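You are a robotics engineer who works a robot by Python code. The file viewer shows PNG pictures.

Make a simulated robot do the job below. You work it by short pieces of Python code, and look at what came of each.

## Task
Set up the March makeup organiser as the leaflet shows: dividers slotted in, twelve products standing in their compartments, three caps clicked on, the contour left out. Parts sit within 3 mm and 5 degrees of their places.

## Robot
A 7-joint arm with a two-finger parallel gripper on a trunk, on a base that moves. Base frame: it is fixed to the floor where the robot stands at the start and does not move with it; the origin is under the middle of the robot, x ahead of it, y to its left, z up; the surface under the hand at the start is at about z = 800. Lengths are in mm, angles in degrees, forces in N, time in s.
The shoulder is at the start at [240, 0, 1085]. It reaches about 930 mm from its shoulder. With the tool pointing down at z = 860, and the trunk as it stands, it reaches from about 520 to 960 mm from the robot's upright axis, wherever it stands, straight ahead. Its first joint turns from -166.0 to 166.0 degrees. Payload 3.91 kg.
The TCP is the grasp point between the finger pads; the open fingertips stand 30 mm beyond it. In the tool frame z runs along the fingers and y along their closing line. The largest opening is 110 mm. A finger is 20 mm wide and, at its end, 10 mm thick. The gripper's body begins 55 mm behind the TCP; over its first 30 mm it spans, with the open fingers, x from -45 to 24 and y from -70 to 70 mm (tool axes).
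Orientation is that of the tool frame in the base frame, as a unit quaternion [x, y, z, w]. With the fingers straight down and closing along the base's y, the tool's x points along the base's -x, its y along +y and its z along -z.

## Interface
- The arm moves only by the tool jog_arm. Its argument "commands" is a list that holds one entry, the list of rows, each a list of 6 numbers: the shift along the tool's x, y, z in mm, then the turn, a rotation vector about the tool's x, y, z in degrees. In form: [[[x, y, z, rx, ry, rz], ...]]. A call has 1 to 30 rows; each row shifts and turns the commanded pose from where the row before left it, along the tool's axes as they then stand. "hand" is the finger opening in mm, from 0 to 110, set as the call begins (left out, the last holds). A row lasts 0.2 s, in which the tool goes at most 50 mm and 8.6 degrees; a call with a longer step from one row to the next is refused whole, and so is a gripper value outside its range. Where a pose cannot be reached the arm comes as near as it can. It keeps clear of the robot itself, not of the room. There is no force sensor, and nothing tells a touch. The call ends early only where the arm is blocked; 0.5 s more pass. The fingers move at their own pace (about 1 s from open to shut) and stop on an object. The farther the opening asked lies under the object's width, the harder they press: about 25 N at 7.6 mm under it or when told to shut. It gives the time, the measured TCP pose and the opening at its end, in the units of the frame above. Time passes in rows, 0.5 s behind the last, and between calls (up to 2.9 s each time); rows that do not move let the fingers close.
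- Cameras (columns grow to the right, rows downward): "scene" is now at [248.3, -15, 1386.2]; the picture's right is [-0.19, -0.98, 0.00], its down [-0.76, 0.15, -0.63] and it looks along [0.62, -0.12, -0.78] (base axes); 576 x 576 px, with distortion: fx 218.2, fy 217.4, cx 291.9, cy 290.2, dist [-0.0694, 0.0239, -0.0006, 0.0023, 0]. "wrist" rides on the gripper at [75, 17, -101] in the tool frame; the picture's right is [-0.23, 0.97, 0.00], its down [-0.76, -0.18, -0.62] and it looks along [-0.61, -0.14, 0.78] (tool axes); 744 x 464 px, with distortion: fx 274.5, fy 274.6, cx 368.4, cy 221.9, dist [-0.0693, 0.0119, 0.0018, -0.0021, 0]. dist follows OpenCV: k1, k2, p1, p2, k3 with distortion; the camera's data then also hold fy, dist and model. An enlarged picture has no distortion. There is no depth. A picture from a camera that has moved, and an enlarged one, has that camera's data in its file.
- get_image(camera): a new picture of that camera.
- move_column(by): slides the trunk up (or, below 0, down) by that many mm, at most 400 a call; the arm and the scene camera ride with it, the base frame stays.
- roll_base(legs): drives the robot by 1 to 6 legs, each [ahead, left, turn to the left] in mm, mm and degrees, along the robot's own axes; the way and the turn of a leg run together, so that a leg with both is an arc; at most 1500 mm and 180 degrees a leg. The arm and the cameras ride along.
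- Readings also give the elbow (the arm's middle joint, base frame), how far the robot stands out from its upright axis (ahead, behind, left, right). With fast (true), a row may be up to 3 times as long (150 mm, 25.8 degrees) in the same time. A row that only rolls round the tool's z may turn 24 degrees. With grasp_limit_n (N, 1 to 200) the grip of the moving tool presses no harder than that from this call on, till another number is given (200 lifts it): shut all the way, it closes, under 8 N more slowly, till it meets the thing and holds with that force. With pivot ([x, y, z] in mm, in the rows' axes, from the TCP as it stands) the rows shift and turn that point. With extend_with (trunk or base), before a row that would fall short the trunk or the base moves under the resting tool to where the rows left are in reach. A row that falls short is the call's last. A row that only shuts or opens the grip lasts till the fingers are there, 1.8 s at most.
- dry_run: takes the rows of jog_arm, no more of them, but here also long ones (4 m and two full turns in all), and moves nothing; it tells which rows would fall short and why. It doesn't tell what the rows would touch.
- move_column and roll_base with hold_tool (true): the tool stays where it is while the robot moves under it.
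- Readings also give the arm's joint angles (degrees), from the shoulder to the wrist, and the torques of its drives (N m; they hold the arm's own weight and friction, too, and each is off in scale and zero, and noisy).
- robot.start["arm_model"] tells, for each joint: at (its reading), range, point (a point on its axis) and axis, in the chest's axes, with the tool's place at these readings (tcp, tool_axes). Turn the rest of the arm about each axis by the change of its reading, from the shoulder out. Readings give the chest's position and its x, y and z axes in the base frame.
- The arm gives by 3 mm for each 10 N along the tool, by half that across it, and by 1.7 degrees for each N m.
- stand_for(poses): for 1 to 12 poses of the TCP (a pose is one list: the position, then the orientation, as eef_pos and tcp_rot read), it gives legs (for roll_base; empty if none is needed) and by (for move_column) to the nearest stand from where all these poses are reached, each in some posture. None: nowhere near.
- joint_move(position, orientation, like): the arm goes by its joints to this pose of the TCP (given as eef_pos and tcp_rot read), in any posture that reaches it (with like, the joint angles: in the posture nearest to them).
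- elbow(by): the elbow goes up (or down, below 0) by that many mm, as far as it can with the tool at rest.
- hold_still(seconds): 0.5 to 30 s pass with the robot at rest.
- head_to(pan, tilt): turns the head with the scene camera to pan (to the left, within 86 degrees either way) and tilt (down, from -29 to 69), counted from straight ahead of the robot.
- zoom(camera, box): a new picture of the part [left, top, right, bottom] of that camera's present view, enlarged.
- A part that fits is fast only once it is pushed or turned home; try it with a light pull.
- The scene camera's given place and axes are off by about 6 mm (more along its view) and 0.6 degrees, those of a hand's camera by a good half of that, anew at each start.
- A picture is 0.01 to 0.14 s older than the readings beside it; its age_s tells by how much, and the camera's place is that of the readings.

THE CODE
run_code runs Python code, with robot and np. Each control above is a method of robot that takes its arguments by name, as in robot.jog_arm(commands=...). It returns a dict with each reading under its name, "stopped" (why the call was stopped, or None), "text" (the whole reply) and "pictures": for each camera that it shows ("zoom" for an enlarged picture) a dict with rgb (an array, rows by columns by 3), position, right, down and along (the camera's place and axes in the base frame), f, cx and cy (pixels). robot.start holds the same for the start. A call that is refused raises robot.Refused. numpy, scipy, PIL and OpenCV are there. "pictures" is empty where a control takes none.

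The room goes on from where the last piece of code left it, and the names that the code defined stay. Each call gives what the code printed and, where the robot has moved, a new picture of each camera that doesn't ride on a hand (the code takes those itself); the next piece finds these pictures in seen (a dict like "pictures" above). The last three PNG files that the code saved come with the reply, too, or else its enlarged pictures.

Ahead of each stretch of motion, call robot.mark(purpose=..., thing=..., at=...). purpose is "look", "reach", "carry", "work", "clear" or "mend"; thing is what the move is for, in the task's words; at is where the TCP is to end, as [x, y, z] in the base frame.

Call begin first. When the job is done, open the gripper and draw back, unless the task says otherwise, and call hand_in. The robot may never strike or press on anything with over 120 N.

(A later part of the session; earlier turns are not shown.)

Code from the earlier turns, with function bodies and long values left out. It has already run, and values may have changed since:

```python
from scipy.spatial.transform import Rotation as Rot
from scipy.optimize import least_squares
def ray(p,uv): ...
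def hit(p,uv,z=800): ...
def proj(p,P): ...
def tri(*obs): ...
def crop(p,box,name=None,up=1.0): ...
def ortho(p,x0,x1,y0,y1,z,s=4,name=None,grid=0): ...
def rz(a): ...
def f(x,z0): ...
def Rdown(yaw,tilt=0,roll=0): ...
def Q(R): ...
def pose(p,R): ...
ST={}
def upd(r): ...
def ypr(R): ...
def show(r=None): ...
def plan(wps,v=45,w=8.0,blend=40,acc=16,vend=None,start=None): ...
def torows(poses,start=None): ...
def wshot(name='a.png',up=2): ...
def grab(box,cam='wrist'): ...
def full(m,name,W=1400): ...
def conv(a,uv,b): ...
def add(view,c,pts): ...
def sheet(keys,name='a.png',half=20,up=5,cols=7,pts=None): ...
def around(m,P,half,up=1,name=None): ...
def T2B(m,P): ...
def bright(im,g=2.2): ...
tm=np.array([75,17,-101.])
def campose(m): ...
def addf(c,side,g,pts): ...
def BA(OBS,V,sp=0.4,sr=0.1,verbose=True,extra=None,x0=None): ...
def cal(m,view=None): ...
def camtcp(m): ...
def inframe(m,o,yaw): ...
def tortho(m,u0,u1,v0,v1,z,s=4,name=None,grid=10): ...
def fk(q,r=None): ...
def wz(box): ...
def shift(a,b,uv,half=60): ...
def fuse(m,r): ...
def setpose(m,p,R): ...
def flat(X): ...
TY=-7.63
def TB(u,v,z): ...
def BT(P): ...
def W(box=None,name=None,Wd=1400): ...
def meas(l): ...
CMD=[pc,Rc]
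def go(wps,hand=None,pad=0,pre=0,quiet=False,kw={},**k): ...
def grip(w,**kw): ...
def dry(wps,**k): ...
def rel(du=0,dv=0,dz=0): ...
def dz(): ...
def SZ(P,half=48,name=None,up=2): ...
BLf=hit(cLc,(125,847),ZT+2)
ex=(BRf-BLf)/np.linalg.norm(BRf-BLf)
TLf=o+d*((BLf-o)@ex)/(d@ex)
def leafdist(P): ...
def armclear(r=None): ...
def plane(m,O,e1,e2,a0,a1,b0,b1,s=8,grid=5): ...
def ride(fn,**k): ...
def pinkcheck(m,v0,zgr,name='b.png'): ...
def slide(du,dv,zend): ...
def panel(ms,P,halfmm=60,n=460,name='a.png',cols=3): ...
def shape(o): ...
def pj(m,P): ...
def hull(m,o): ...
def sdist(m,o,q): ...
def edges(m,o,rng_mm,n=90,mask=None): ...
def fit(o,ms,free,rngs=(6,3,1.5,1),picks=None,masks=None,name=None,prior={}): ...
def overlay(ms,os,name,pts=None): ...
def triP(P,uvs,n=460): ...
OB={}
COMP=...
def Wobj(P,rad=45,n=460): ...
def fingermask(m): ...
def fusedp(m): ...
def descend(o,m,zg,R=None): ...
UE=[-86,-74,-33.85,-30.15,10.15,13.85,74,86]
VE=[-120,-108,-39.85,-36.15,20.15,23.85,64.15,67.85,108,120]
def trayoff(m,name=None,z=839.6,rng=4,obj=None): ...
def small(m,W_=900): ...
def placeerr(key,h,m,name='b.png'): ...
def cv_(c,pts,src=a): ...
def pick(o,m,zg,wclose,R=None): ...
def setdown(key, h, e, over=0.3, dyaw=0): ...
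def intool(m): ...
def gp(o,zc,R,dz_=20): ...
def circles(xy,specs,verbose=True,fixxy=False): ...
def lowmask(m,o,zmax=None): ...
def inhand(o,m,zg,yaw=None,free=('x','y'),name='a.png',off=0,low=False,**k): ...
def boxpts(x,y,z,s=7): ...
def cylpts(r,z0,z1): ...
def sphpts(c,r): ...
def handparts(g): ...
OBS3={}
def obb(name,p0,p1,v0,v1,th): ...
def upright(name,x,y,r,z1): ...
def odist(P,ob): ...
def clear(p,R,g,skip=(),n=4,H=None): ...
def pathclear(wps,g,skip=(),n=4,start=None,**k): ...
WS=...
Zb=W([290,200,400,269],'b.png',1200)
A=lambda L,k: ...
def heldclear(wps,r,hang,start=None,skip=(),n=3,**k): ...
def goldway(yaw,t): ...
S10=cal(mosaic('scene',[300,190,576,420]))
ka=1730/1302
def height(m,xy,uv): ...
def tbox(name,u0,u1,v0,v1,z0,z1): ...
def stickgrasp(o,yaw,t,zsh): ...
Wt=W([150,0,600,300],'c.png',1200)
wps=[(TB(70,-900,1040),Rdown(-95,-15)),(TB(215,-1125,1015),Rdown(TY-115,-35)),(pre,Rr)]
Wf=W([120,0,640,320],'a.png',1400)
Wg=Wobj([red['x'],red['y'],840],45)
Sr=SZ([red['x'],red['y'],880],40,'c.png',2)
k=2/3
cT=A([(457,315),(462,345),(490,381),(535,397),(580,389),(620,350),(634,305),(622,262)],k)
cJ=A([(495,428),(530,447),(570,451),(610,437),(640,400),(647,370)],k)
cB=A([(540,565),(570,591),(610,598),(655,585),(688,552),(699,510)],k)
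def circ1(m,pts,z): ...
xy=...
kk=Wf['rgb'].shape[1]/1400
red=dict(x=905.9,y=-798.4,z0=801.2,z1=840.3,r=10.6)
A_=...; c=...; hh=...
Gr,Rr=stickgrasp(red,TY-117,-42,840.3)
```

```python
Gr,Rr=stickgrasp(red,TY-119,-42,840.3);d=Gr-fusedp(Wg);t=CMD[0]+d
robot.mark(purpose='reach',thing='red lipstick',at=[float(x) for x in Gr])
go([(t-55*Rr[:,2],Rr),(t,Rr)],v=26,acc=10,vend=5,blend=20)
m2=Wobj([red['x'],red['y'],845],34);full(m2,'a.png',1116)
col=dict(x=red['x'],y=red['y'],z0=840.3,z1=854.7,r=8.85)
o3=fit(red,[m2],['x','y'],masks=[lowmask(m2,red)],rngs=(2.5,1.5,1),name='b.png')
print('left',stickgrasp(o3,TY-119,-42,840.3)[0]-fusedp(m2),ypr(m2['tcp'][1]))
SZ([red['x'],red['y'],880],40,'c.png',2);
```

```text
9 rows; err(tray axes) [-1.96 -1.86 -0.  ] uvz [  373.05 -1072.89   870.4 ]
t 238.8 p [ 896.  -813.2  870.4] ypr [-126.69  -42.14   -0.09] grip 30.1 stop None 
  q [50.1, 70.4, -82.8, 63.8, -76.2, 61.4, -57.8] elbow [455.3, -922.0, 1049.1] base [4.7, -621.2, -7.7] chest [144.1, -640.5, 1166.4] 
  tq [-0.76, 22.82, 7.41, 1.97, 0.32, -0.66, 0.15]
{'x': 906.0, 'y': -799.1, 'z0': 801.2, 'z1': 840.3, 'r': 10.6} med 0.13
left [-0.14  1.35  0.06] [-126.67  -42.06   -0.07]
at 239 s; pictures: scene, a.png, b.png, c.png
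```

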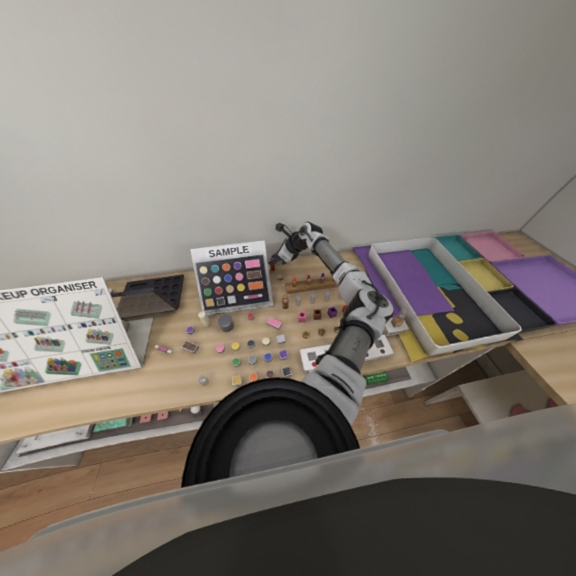

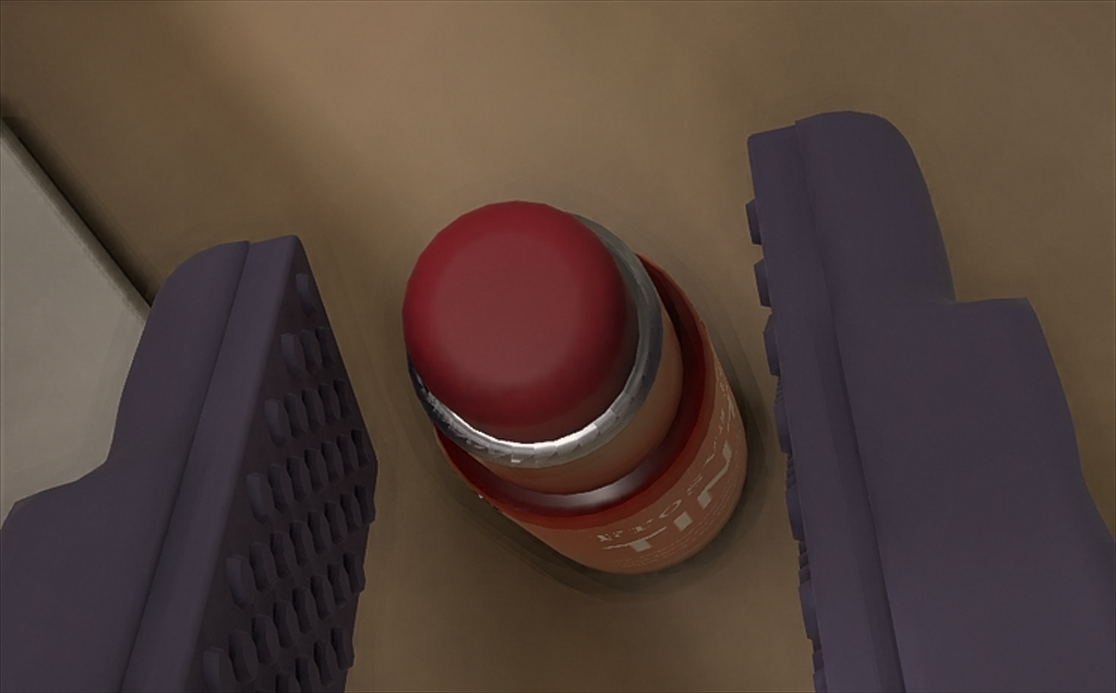

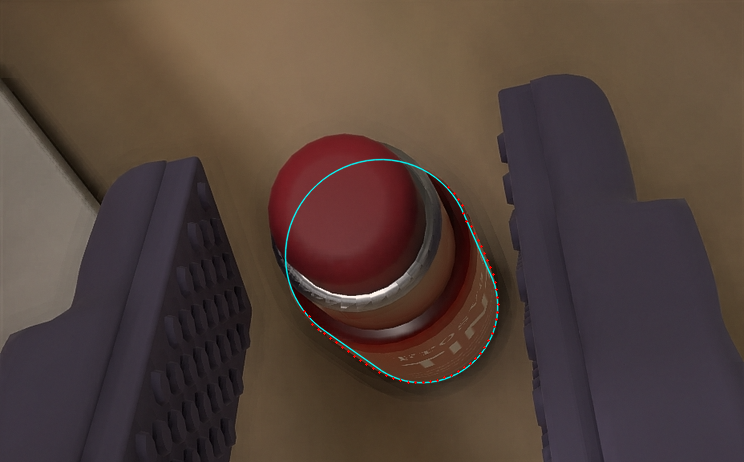

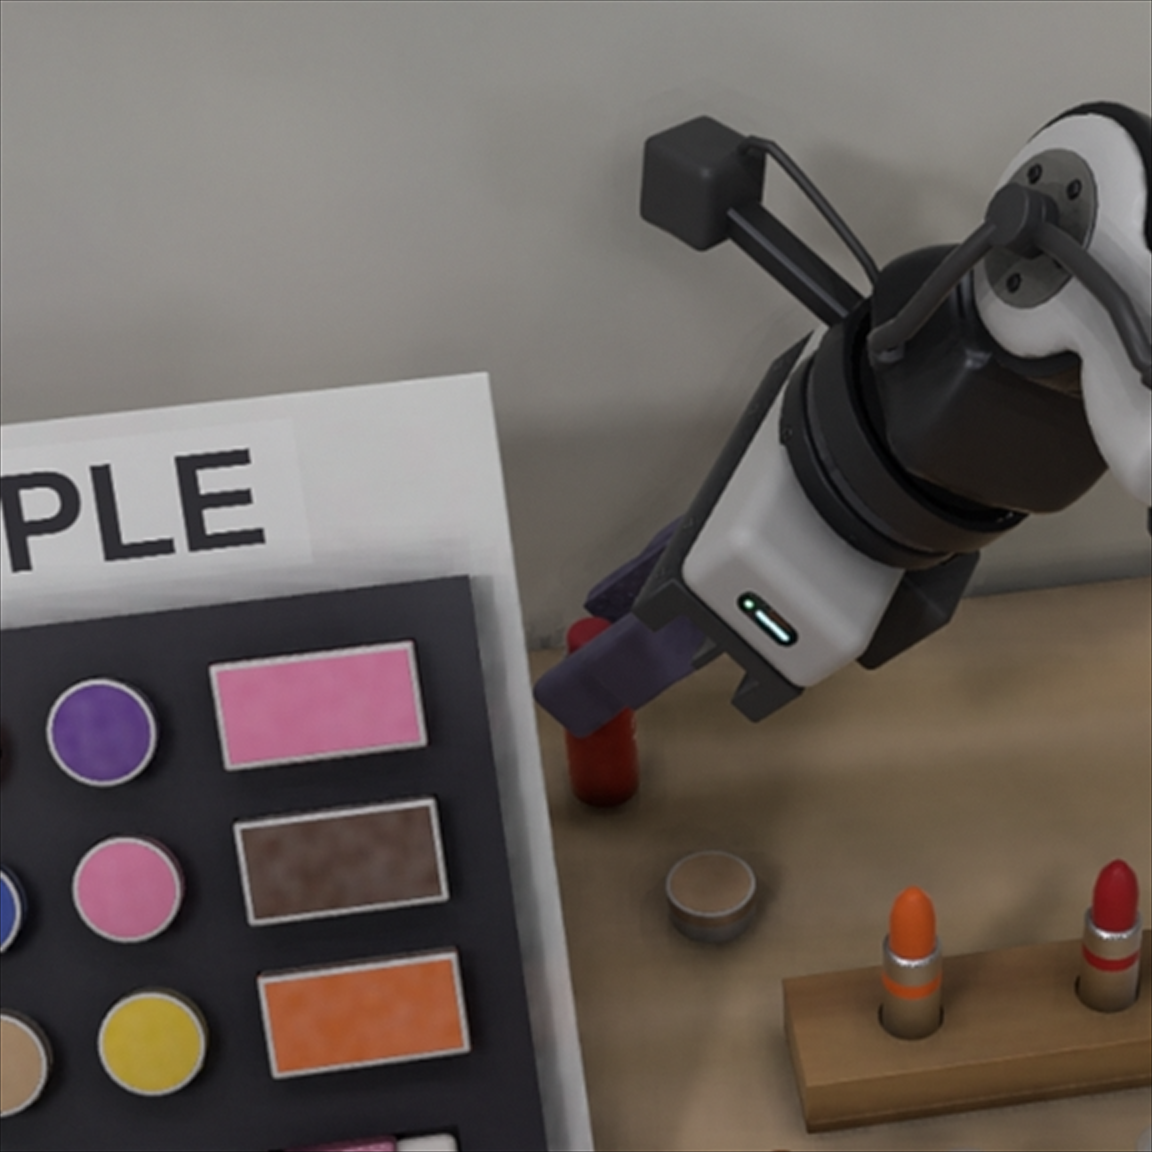

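```python
go([(CMD[0]+np.array([-0.2,1.3,0]),None)],hand=10,pad=4,quiet=True);print('grip',ST['r']['gripper_width'])
m3=Wobj([red['x'],red['y'],845],34);zg=fusedp(m3)[2];full(m3,'a.png',1116)
o3=fit(o3,[m3],['x','y'],masks=[lowmask(m3,red)],rngs=(2.5,1.5,1),name='b.png')
Rm=m3['tcp'][1];inh=Rm.T@(np.array([o3['x'],o3['y'],801.2])-fusedp(m3));print(zg,inh)
# carry: out along the fingers, to the front, then the base goes left
wps=[(CMD[0]+[0,0,20],None),(CMD[0]+[0,0,30]-110*Rr[:,2],None),(TB(170,-1090,1035),Rdown(TY-125,-42)),(TB(70,-760,1040),Rdown(TY-135,-42))]
print(pathclear(wps,18,blend=50),heldclear(wps,30,72,blend=50));r=dry(wps,blend=50)
```

```text
grip 16.8
{'x': 905.6, 'y': -797.9, 'z0': 801.2, 'z1': 840.3, 'r': 10.6} med 0.01
870.1379988773735 [-34.24  -0.68  61.96]
[(18.8, 'body', 'wall'), (19.4, 'body', 'sample'), (23.0, 'body', 'samppal'), (29.5, 'cam', 'wall')] [(11.5, 'sampfoot'), (37.6, 'wall'), (48.0, 'samppal')]
18 1 every row is in reach
at 240 s; pictures: scene, a.png, b.png
```

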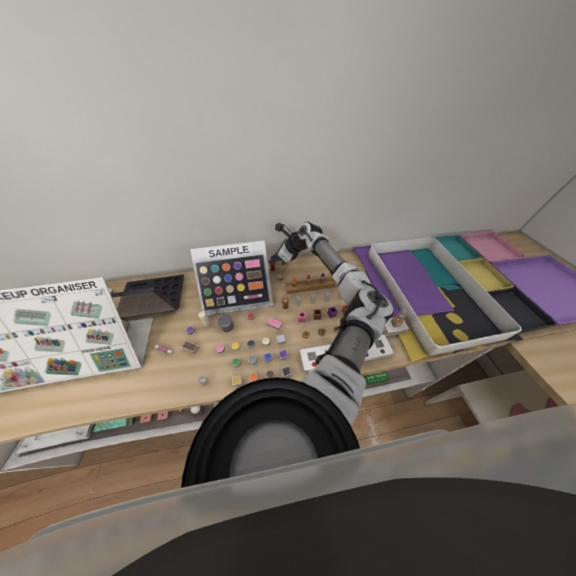

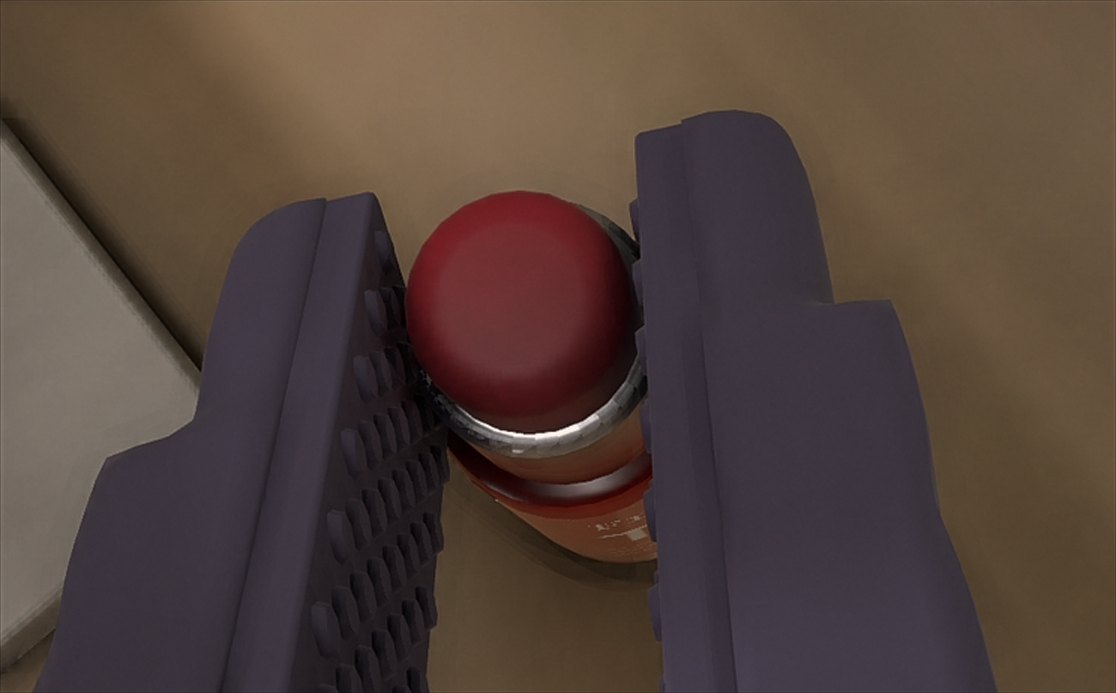

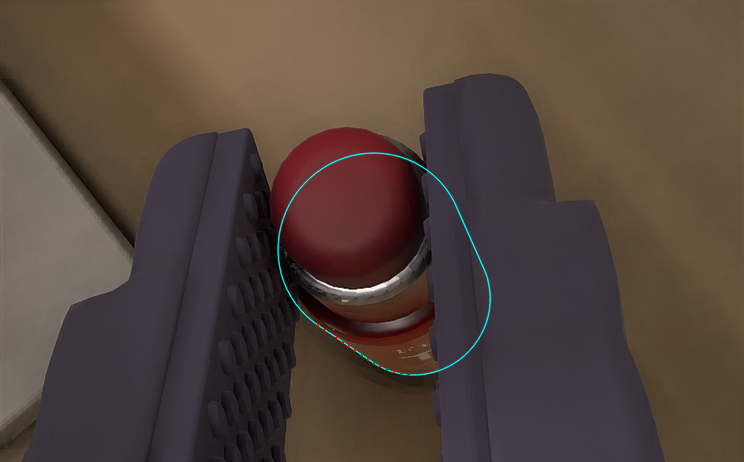

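```python
def tcyl(name,u,v,r,z1):
    tbox(name,u-r*0.85,u+r*0.85,v-r*0.85,v+r*0.85,809,z1)
tbox('t_tray',-84,84,-118,118,800,839.8)
tbox('t_gold',-65.5,-42.5,-27.3,11.3,809,852);tcyl('t_goldcap',-54,-8,8.5,870);tbox('t_purple',-64,-43,-100,-48,809,867.5);tbox('t_teal',-21.5,1.5,-99.5,-48.5,809,886)
tbox('t_base',-21.5,4,-28,12,809,869);tcyl('t_basecap',-9,-8,10.5,893);tcyl('t_blush',-10,44,14.5,869);tcyl('t_masc',-10,88,12.5,901)
tbox('t_blue',22.5,65.5,31,57,809,905);tbox('t_sun',22,66,75.5,100.5,809,889);tcyl('t_green',44,-8,22,915);tcyl('t_orange',44,-74,26,877)
for yr in(-125,-135,-150,-165,-180):
    G_,R_=stickgrasp(dict(x=TB(-54,44,0)[0],y=TB(-54,44,0)[1]),TY+yr,-42,848.5);print(yr,clear(G_,R_,26,(),4))
Sb=SZ(TB(177,-1080,830),30,'a.png',2)
panel([Wf,Zb],TB(177,-1080,835),45,700,'b.png');
```

```text
-125 [(4.7, 'finger', 't_blush'), (7.6, 'finger', 't_goldcap'), (9.0, 'finger', 't_tray'), (11.4, 'finger', 't_gold')]
-135 [(5.8, 'finger', 't_blush'), (7.0, 'finger', 't_goldcap'), (9.0, 'finger', 't_tray'), (9.5, 'finger', 't_gold')]
-150 [(7.8, 'finger', 't_goldcap'), (7.9, 'finger', 't_gold'), (9.0, 'finger', 't_tray'), (9.5, 'finger', 't_blush')]
-165 [(7.4, 'finger', 't_gold'), (9.0, 'finger', 't_tray'), (13.2, 'finger', 't_goldcap'), (15.4, 'finger', 't_blush')]
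-180 [(8.2, 'finger', 't_gold'), (9.0, 'finger', 't_tray'), (19.3, 'finger', 't_goldcap'), (19.7, 'finger', 't_blush')]
at 240 s; pictures: a.png, b.png
```

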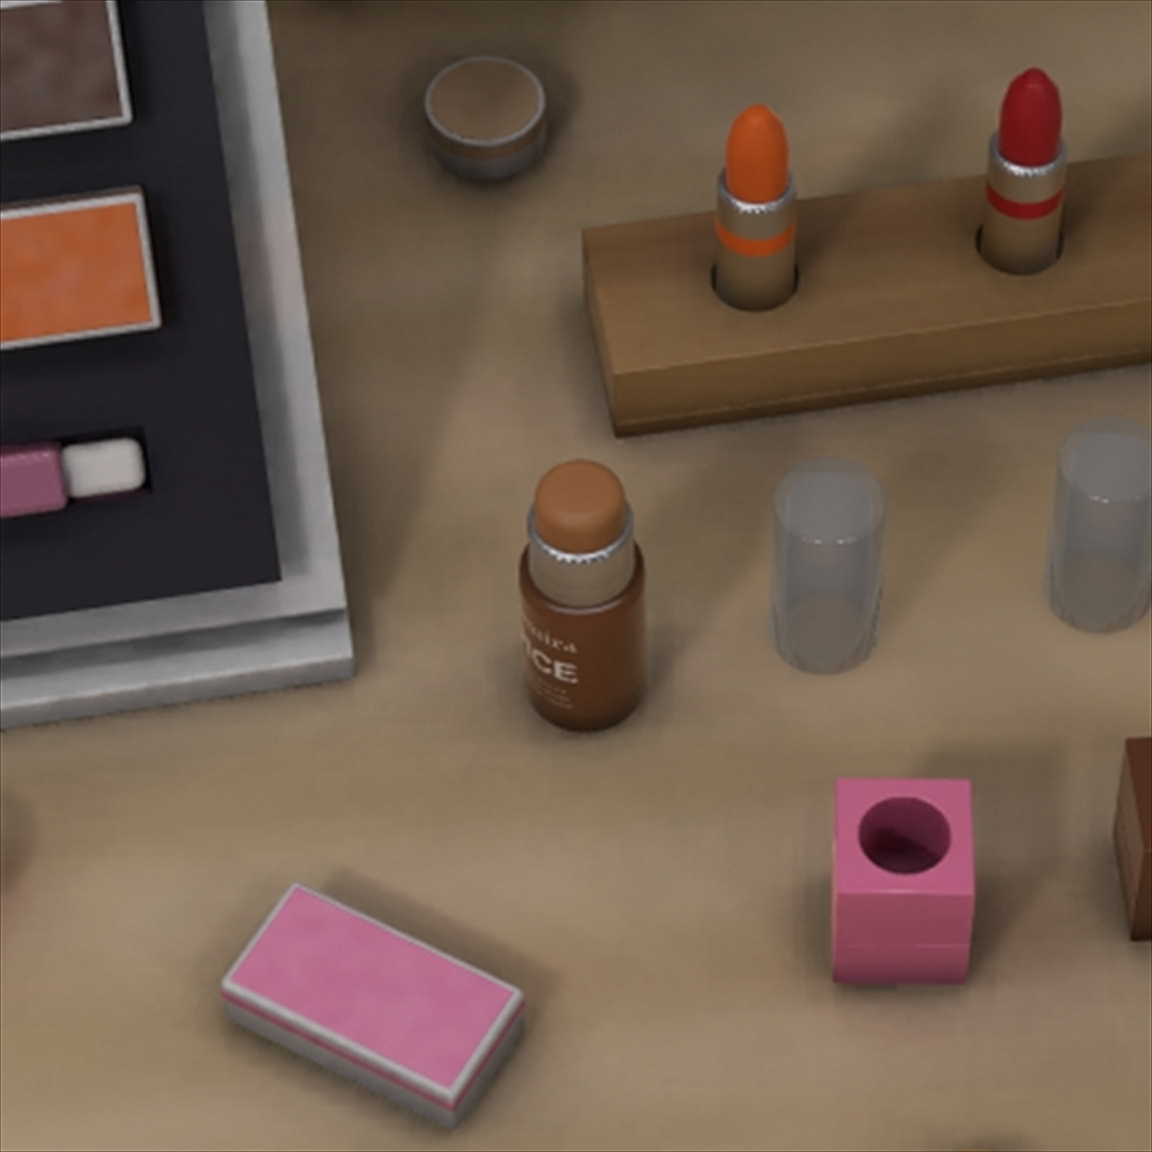

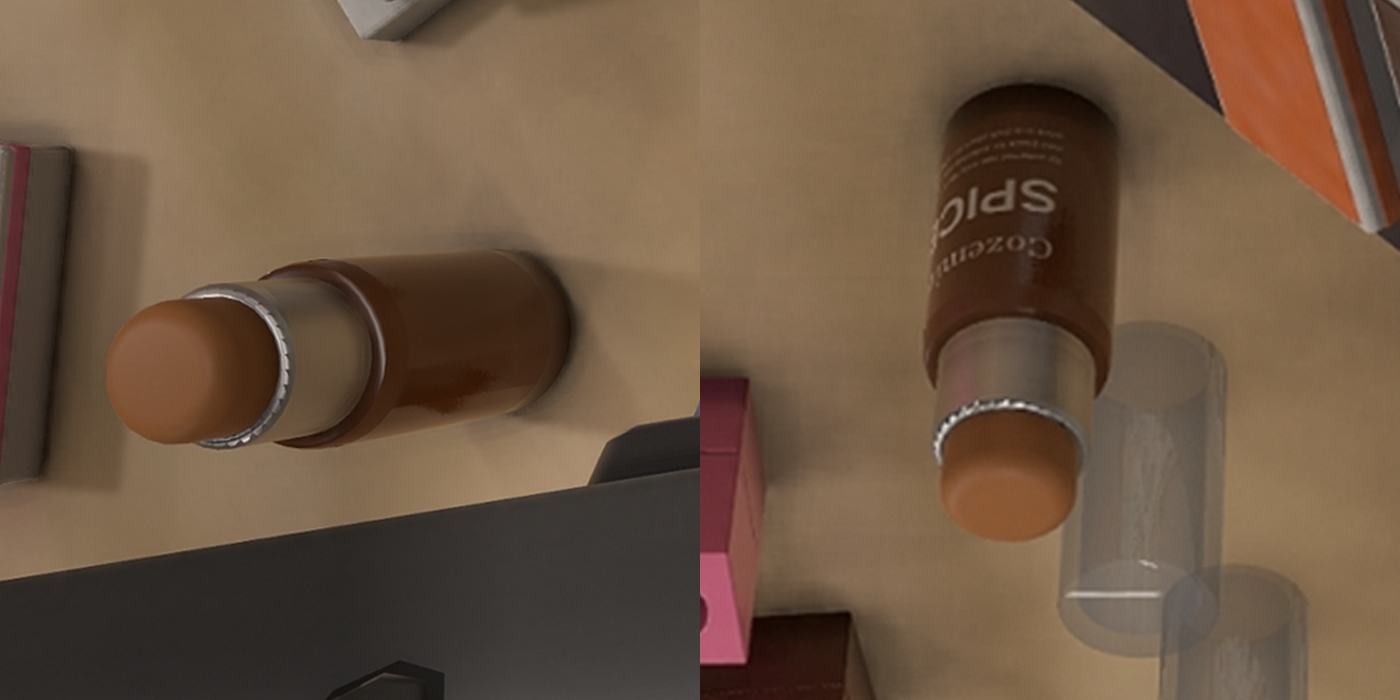

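```python
PP=panel([Wf,Zb],TB(177,-1080,835),45,700,None)
B2=lambda L:[(x-700,y) for x,y in L]
xyB,sB=circles(TB(177,-1080,0)[:2],{'base':(801,11.8,[(Sb,[(528,700),(550,721),(585,729),(620,721),(642,700)]),(PP[0],[(535,258),(562,285),(573,328),(562,372),(535,402)]),(PP[1],B2([(950,115),(985,90),(1030,83),(1080,93),(1112,122)]))]),
 'j':(840,9.5,[(Sb,[(532,580),(550,599),(582,606),(612,599),(632,580)]),(PP[0],[(335,285),(360,312),(371,355),(358,400),(335,425)]),(PP[1],B2([(945,350),(975,327),(1020,318),(1062,330),(1090,357)]))]),
 't':(855,9.5,[(Sb,[(528,520),(540,547),(580,563),(618,549),(633,520)]),(PP[0],[(225,284),(265,299),(290,340),(293,385),(270,428),(230,449)]),(PP[1],B2([(933,445),(955,413),(1005,398),(1060,413),(1086,450)]))])})
print(BT([*xyB,0]))
brown=dict(x=xyB[0],y=xyB[1],z0=801.2,z1=sB['j'][0],r=sB['base'][1]);upright('brown',*xyB,12,867)
Rc=Rdown(TY-150,-42)
wps=[(CMD[0]+[0,0,20],None),(CMD[0]+[0,0,30]-110*Rr[:,2],None),(TB(190,-1080,1040),Rdown(TY-125,-42)),(TB(110,-850,1050),Rdown(TY-135,-42)),(TB(45,-650,1040),Rc)]
print(pathclear(wps,18,blend=50),heldclear(wps,30,72,blend=50));r=dry(wps,blend=50)
print(robot.stand_for(poses=[[*stickgrasp(dict(x=TB(-54,44,0)[0],y=TB(-54,44,0)[1]),TY-150,-42,848.5)[0].tolist(),*Rot.from_matrix(Rc).as_quat().tolist()],[*stickgrasp(brown,TY-40,25,840)[0].tolist(),*Rot.from_matrix(Rdown(TY-40,25)).as_quat().tolist()]])['text'])
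for yr in(-60,-45,-30,-15,0):
    print(yr,[clear(*stickgrasp(brown,TY+yr,t,840),28,('brown',),1)[0] for t in(10,20,30)])
```

```text
[ 697.6 -792.2] {'base': (799.24, 11.54), 'j': (838.93, 9.77), 't': (852.27, 9.71)} rms 0.61
[  173.62 -1078.42     0.  ]
[(18.8, 'body', 'wall'), (19.4, 'body', 'sample'), (23.0, 'body', 'samppal'), (29.5, 'cam', 'wall')] [(11.5, 'sampfoot'), (37.6, 'wall'), (39.7, 'samppal')]
20 1 every row is in reach
legs: [[0.0, 375.0, 0.0]]
by: -100.0
-60 [(19.1, 'body', 'samppal'), (16.5, 'finger', 'samppal'), (14.9, 'finger', 'samppal')]
-45 [(18.8, 'finger', 'samppal'), (17.7, 'finger', 'samppal'), (16.5, 'finger', 'samppal')]
-30 [(18.7, 'finger', 'samppal'), (18.7, 'finger', 'samppal'), (19.1, 'finger', 'samppal')]
-15 [(19.7, 'finger', 'samppal'), (19.8, 'finger', 'samppal'), (19.7, 'finger', 'samppal')]
0 [(19.9, 'finger', 'samppal'), (19.9, 'finger', 'samppal'), (19.9, 'finger', 'samppal')]
at 240 s; pictures: scene
```

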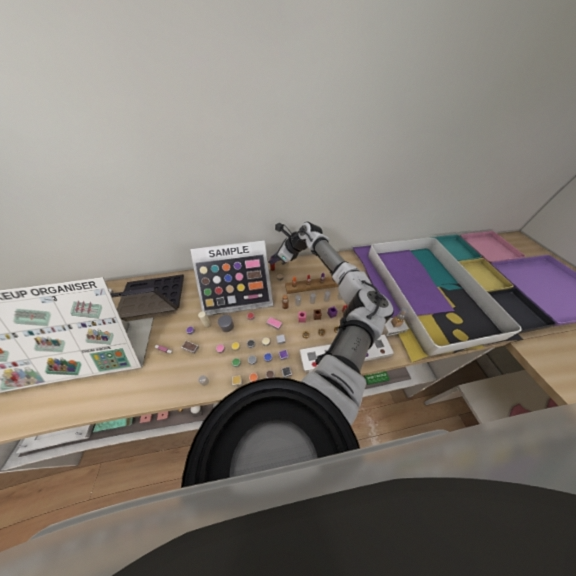

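```python
tgt8=TB(-54,44,809.2+0)-Rc@inh
robot.mark(purpose='carry',thing='red lipstick',at=[float(x) for x in tgt8])
go(wps,blend=50)
ride(robot.roll_base,legs=[[0,435,0]])
print(BT([*ST['r']['robot x, y, heading'][:2],0]),BT(ST['p']))
tgt=tgt8+[0,0,38]
wps=[(tgt+[0,0,105]+rz(TY)@np.array([-10,-60,0]),Rc),(tgt+[0,0,55],Rc),(tgt,Rc)]
print(pathclear(wps,18,blend=40),heldclear(wps,26,72,blend=40));r=dry(wps+[(tgt8,Rc)],blend=40)
mh=Wobj(ST['p']+ST['R']@np.array([0,0,22]),34);full(mh,'a.png',1116);
```

```text
20 rows; err(tray axes) [-2.16 -0.49 -1.5 ] uvz [  42.84 -650.49 1038.5 ]
t 244.2 p [ 624.8 -350.7 1038.5] ypr [-157.35  -42.18    0.08] grip 16.8 stop None 
  q [14.0, 91.3, -86.3, 131.9, -128.6, 89.9, 87.0] elbow [591.0, -754.4, 1177.0] base [4.7, -621.2, -7.7] chest [144.1, -640.6, 1166.1] 
  tq [-0.23, 15.87, 8.42, -0.86, -1.32, -0.32, 0.09]
t 248.0 p [ 685.    82.4 1037.6] ypr [-158.02  -41.89    0.02] grip 16.8 stop None 
  q [13.9, 91.3, -86.3, 131.9, -128.6, 90.3, 87.4] elbow [647.6, -319.5, 1176.3] base [65.4, -185.5, -8.2] chest [202.6, -203.6, 1166.4] 
  tq [-0.66, 15.88, 8.23, -1.41, -1.23, -0.13, 0.13]
[-533.54 -561.03    0.  ] [  45.01 -213.24 1037.6 ]
[(29.5, 'finger', 't_blush'), (30.0, 'finger', 't_goldcap'), (32.3, 'finger', 't_base'), (33.4, 'finger', 't_masc')] [(-1.4, 't_gold'), (4.4, 't_tray'), (10.8, 't_goldcap')]
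12 1 every row is in reach
at 248 s; pictures: scene, a.png
```

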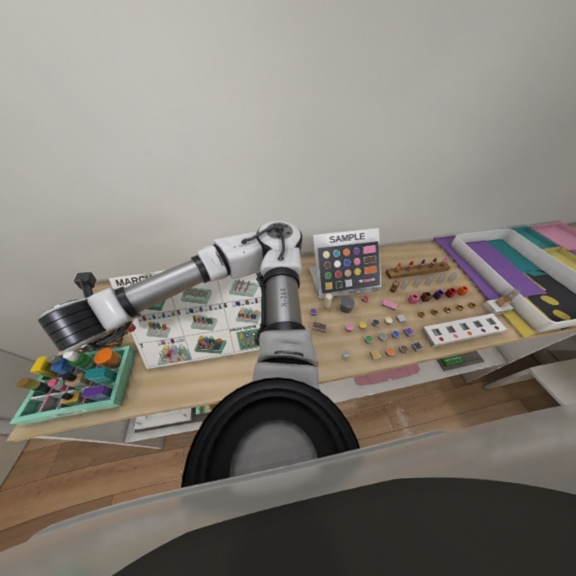

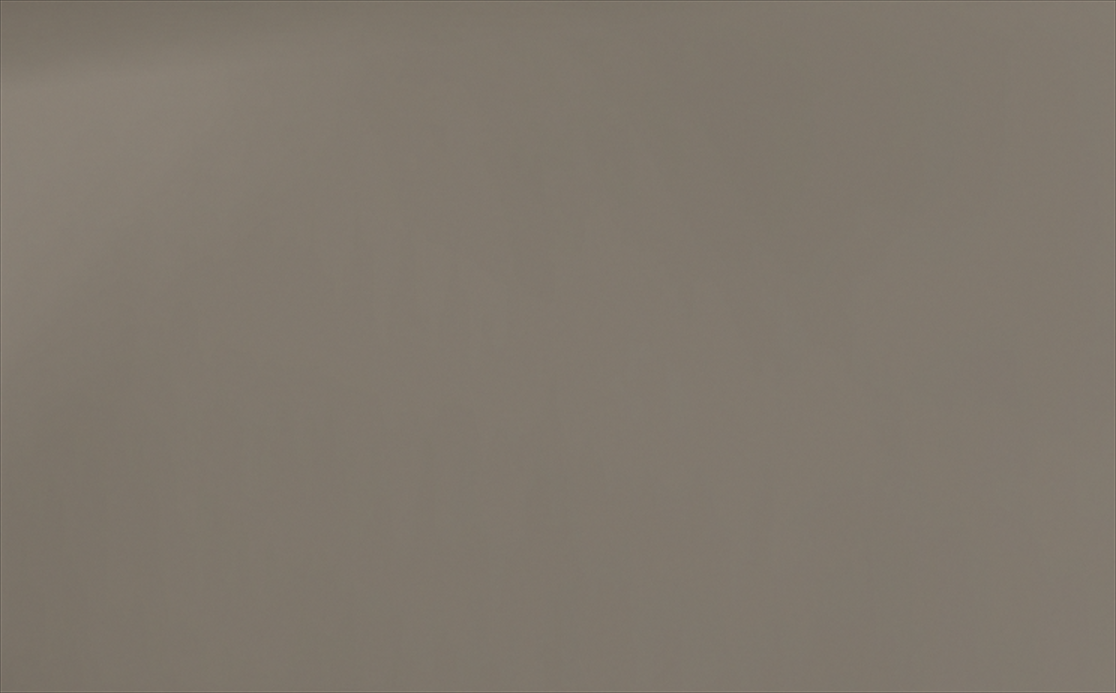

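```python
mm=W(None,'a.png');print(mm['tcp'][0],ypr(mm['tcp'][1]),mm['position'],ST['p'],ST['r']['gripper_width']);print(proj(mm,ST['p']+ST['R']@np.array([0,0,22])))
```

```text
[ 694.63   72.23 1085.08] [126.71 -69.72 -69.68] [ 618.34    0.41 1169.41] [ 685.    82.4 1037.6] 16.8
[[353.54 412.64]]
at 248 s; pictures: a.png
```

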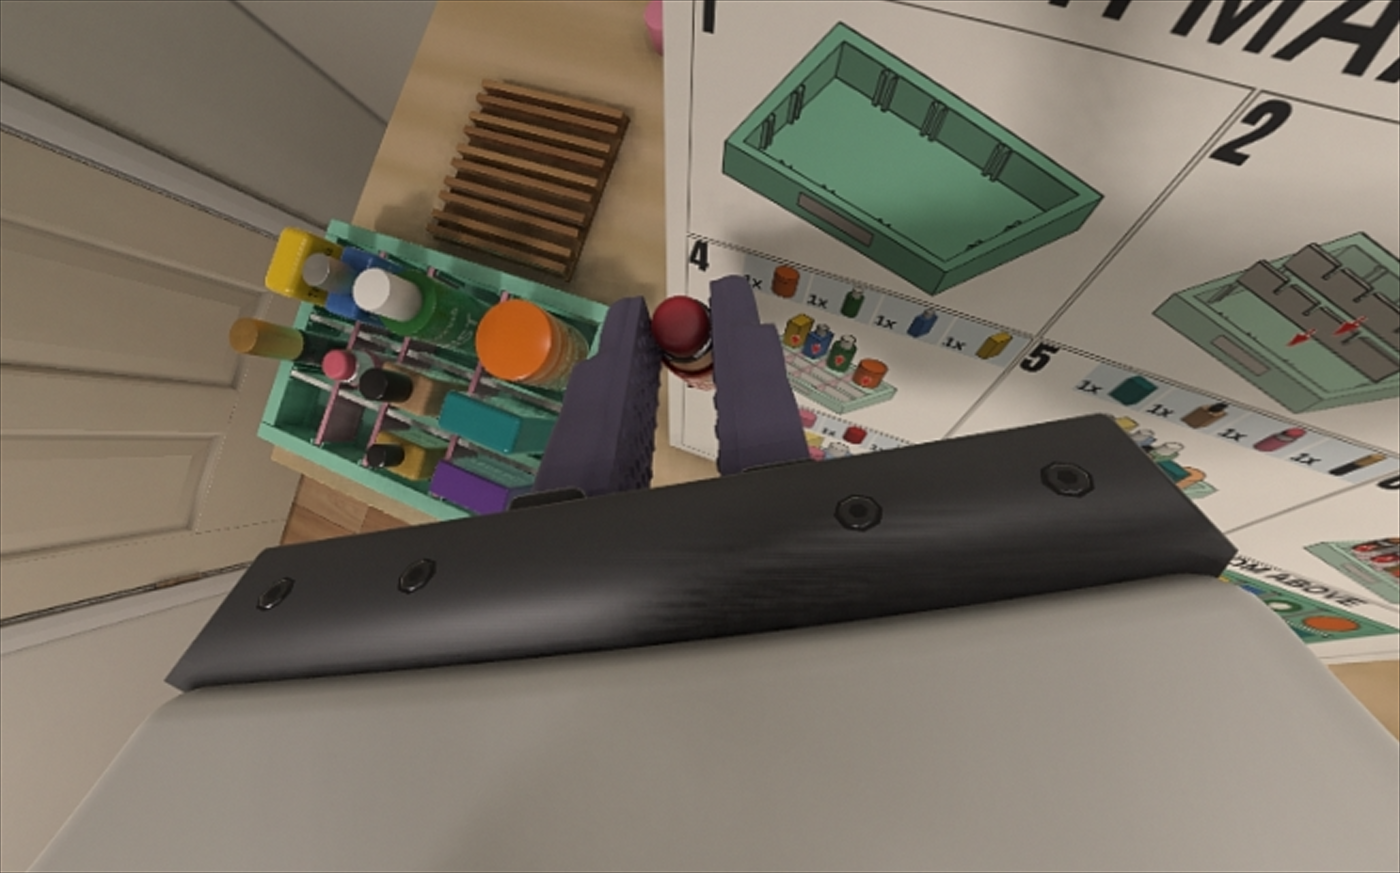

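```python
import types,builtins
used={}
for n,f in list(globals().items()):
    if isinstance(f,types.FunctionType):
        def names(co):
            s=set(co.co_names)
            for c_ in co.co_consts:
                if isinstance(c_,types.CodeType): s|=names(c_)
            return s
        for g_ in names(f.__code__):
            if g_ in globals() and not isinstance(globals()[g_],(types.FunctionType,types.ModuleType)): used.setdefault(g_,[]).append(n)
print(used)
```

```text
{'robot': ['zs', 'mosaic', 'go', 'dry', 'wshot', 'wz', 'W', 'grip', 'SZ'], 'top': ['f'], 'bot': ['f'], 'cA': ['f'], 'Rot': ['Rdown', 'Q', 'upd', 'ypr', 'plan', 'torows', 'campose', 'BA', 'cal', 'fk', 'fuse', 'meas', 'shape'], 'ST': ['upd', 'show', 'plan', 'torows', 'go', 'wshot', 'grab', 'fk', 'wz', 'W', 'grip', 'dz', 'armclear', 'ride', 'Wobj', 'setdown', 'pick'], 'LOG': ['upd'], 'TY': ['go', 'tortho', 'TB', 'BT', 'grip', 'rel', 'obb', 'goldway', 'tbox'], 'CMD': ['go', 'dry', 'grip', 'rel', 'dz', 'slide', 'ride', 'descend', 'setdown', 'pick', 'pathclear', 'heldclear', 'goldway'], 'V': ['add', 'sheet'], 'OBS': ['add', 'sheet'], 'FING': ['addf', 'BA'], 'tm': ['BA', 'camtcp', 'setpose'], 'Rm': ['BA', 'camtcp', 'setpose'], 'B': ['cal'], 'TO': ['tortho', 'TB', 'BT'], 'AM': ['fk'], 'seen': ['SZ'], 'BLf': ['leafdist'], 'BRf': ['leafdist'], 'ex': ['leafdist'], 'TLf': ['leafdist'], '_t': ['shape'], '_sph': ['shape'], 'UE': ['trayoff'], 'VE': ['trayoff'], 'COMP': ['placeerr'], 'zg': ['setdown'], 'ZF': ['setdown'], 'pc': ['intool'], 'Rc': ['intool'], 'OBS3': ['obb', 'upright', 'clear', 'heldclear', 'tbox'], 'og': ['goldway']}
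at 248 s; pictures: none, as the robot has not moved
```

```python
def getRm(v):
    u_=v['uncal'];return u_['tcp'][1].T@np.array([u_['right'],u_['down'],u_['along']]).T
Rm=getRm(Wf);print(Rm,np.abs(Rm-getRm(Wt)).max(),np.abs(Rm-getRm(WS)).max(),tm)
KEEP={k_:globals()[k_] for k_ in('Rm','tm','B','TO','TY','AM','UE','VE','COMP','ZF','BLf','BRf','ex','TLf')}
print(ex,BLf,TLf,UE,VE,COMP)
mh=Wobj(ST['p']+ST['R']@np.array([0,0,22]),34);full(mh,'a.png',1116)
hh_=fusedp(mh)+mh['tcp'][1]@inh
hr=fit(dict(red,x=hh_[0],y=hh_[1],z0=hh_[2],z1=hh_[2]+39.1),[mh],['x','y'],masks=[lowmask(mh,dict(red,x=hh_[0],y=hh_[1],z0=hh_[2],z1=hh_[2]+39.1))],rngs=(2.5,1.5,1),name='b.png');print(hh_)
```

```text
[[-0.23 -0.76 -0.61]
 [ 0.97 -0.18 -0.14]
 [-0.   -0.62  0.78]] 1.942890293094024e-16 4.440892098500626e-16 [  75.   17. -101.]
[-0.12 -0.99  0.  ] [658.79 128.95 803.  ] [ 812.9   110.46 1061.88] [-86, -74, -33.85, -30.15, 10.15, 13.85, 74, 86] [-120, -108, -39.85, -36.15, 20.15, 23.85, 64.15, 67.85, 108, 120] {'sun': (44, 88), 'blue': (44, 44), 'green': (44, -8), 'orange': (44, -74), 'masc': (-10, 88), 'blush': (-10, 44), 'base': (-10, -8), 'teal': (-10, -74), 'brown': (-54, 88), 'red': (-54, 44), 'gold': (-54, -8), 'purple': (-54, -74)}
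{'x': 699.4, 'y': 88.5, 'z0': np.float64(968.8), 'z1': np.float64(1007.9), 'r': 10.6} med 0.07
[699.52  88.96 968.78]
at 248 s; pictures: a.png, b.png
```

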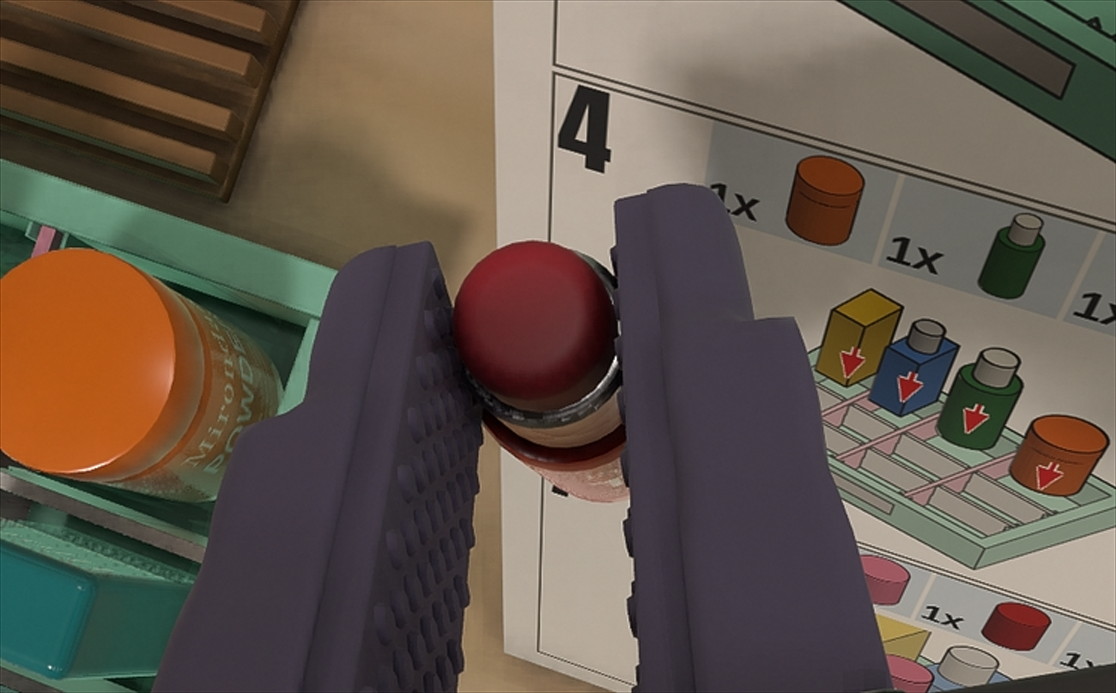

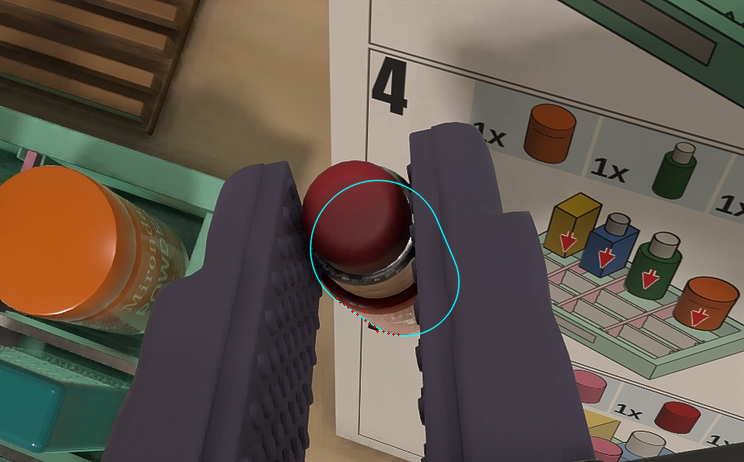

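```python
go(wps,blend=40,vend=9)
Wc=W([200,0,560,260])
def heldstick(o,m,inh,name='a.png'):
    b=fusedp(m)+m['tcp'][1]@inh;hh=dict(o,x=b[0],y=b[1],z0=b[2],z1=b[2]+o['z1']-o['z0']);ms=small(m,1300)
    f_=fit(hh,[ms],['x','y'],masks=[lowmask(ms,hh)],rngs=(1.5,1),name=name,prior={'x':1,'y':1});print('rigid',b);return f_
h=heldstick(red,Wc,inh);e=placeerr('red',h,Wc);print(ypr(Wc['tcp'][1]),armclear())
```

```text
12 rows; err(tray axes) [ 1.78 -1.05  1.24] uvz [-65.75  34.35 917.4 ]
t 250.9 p [608.1 342.5 917.4] ypr [-157.61  -42.03    0.08] grip 16.8 stop None 
  q [-31.9, 83.2, -97.6, 92.5, -139.0, 88.1, 98.6] elbow [613.6, -43.1, 1118.1] base [65.4, -185.8, -8.2] chest [204.2, -203.7, 1165.4] 
  tq [-0.38, 20.92, 8.48, -0.04, -1.32, -0.06, 0.13]
{'x': 622.7, 'y': 349.1, 'z0': np.float64(848.1), 'z1': np.float64(887.2), 'r': 10.6} med 0.05
rigid [622.79 349.46 848.09]
tray off 1.35 0.35 thing [-52.15  42.85] tcp [-65.63  34.67 917.05] correction [-0.5  1.5]
[-157.68  -41.96    0.04] {'upper': np.float64(181.95151511600213), 'elbow': np.float64(181.95151511600213), 'fore': np.float64(202.36845980445304), 'hand': np.float64(241.1921581550354)}
at 251 s; pictures: scene, a.png, b.png
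```

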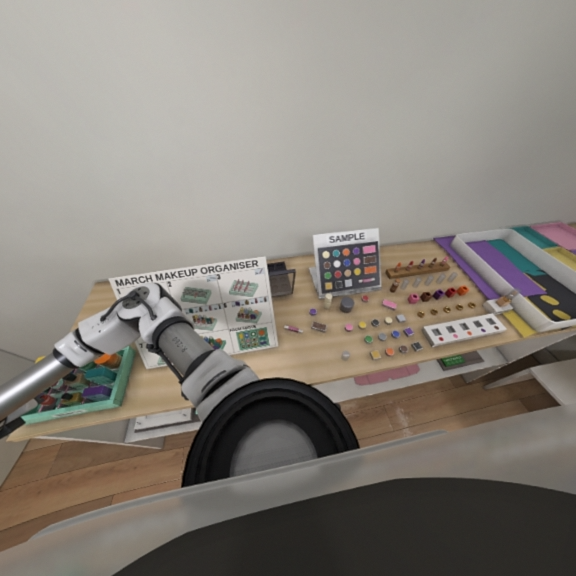

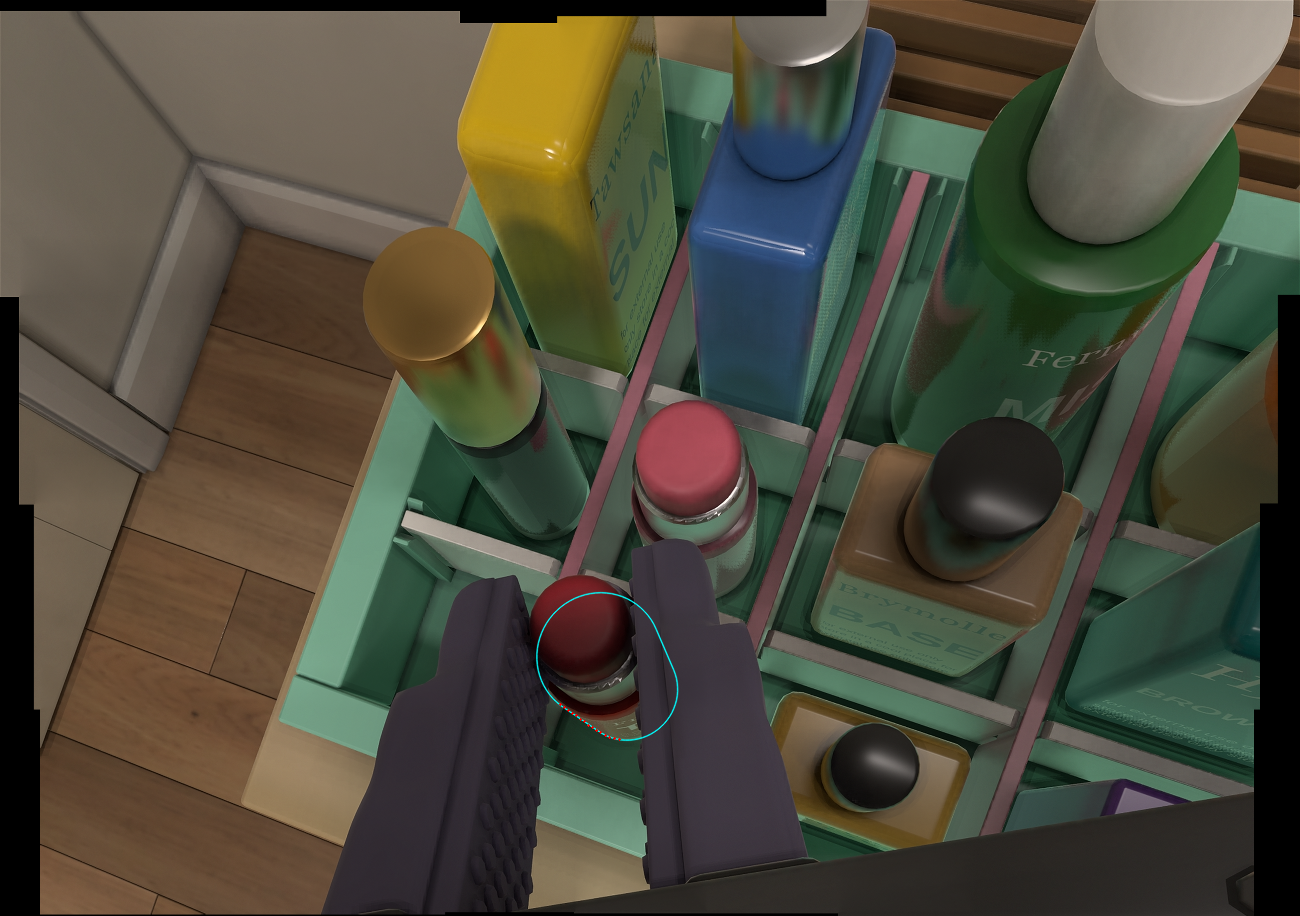

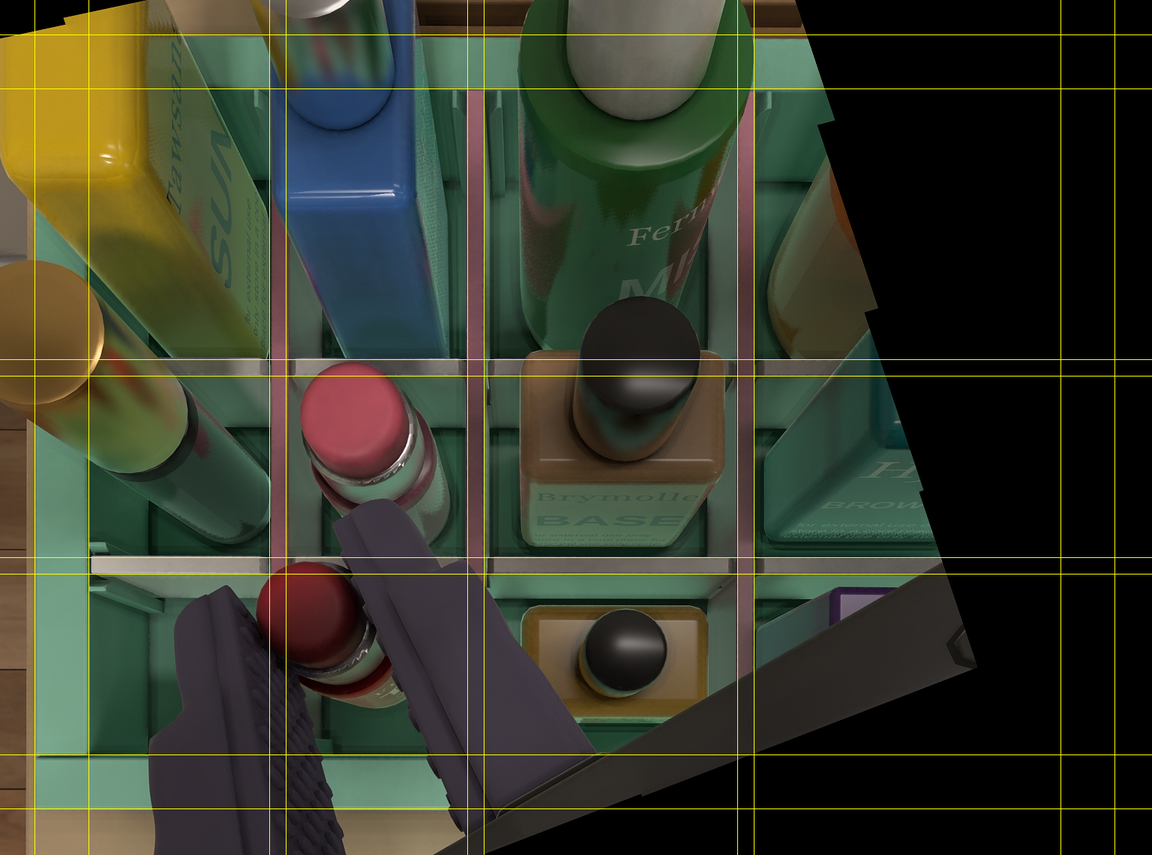

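```python
m=setdown('red',h,e*0.9);full(m,'a.png',1000)
h2=heldstick(red,m,inh,'b.png');print(BT([h2['x'],h2['y'],h2['z0']]))
```

```text
6 rows; err(tray axes) [ 0.79 -0.67  0.01] uvz [-67.19  36.08 877.6 ]
t 252.3 p [606.9 344.4 877.6] ypr [-157.7   -42.02    0.17] grip 16.8 stop None 
  q [-32.7, 80.3, -100.2, 90.2, -141.9, 85.6, 99.9] elbow [611.9, -41.3, 1100.2] base [65.4, -185.8, -8.2] chest [204.3, -203.8, 1165.4] 
  tq [-0.89, 21.52, 8.66, -0.23, -1.29, -0.07, 0.14]
tray 0.8 -0.15 tcp-in-tray [-67.59  36.49 877.46] dz 0.008865344937476038 rise over grasp 7.317253195747185
{'x': 622.1, 'y': 351.0, 'z0': np.float64(808.5), 'z1': np.float64(847.6), 'r': 10.6} med 0.11
rigid [621.9  351.16 808.48]
[-53.04  44.6  808.48]
at 252 s; pictures: scene, a.png, b.png
```

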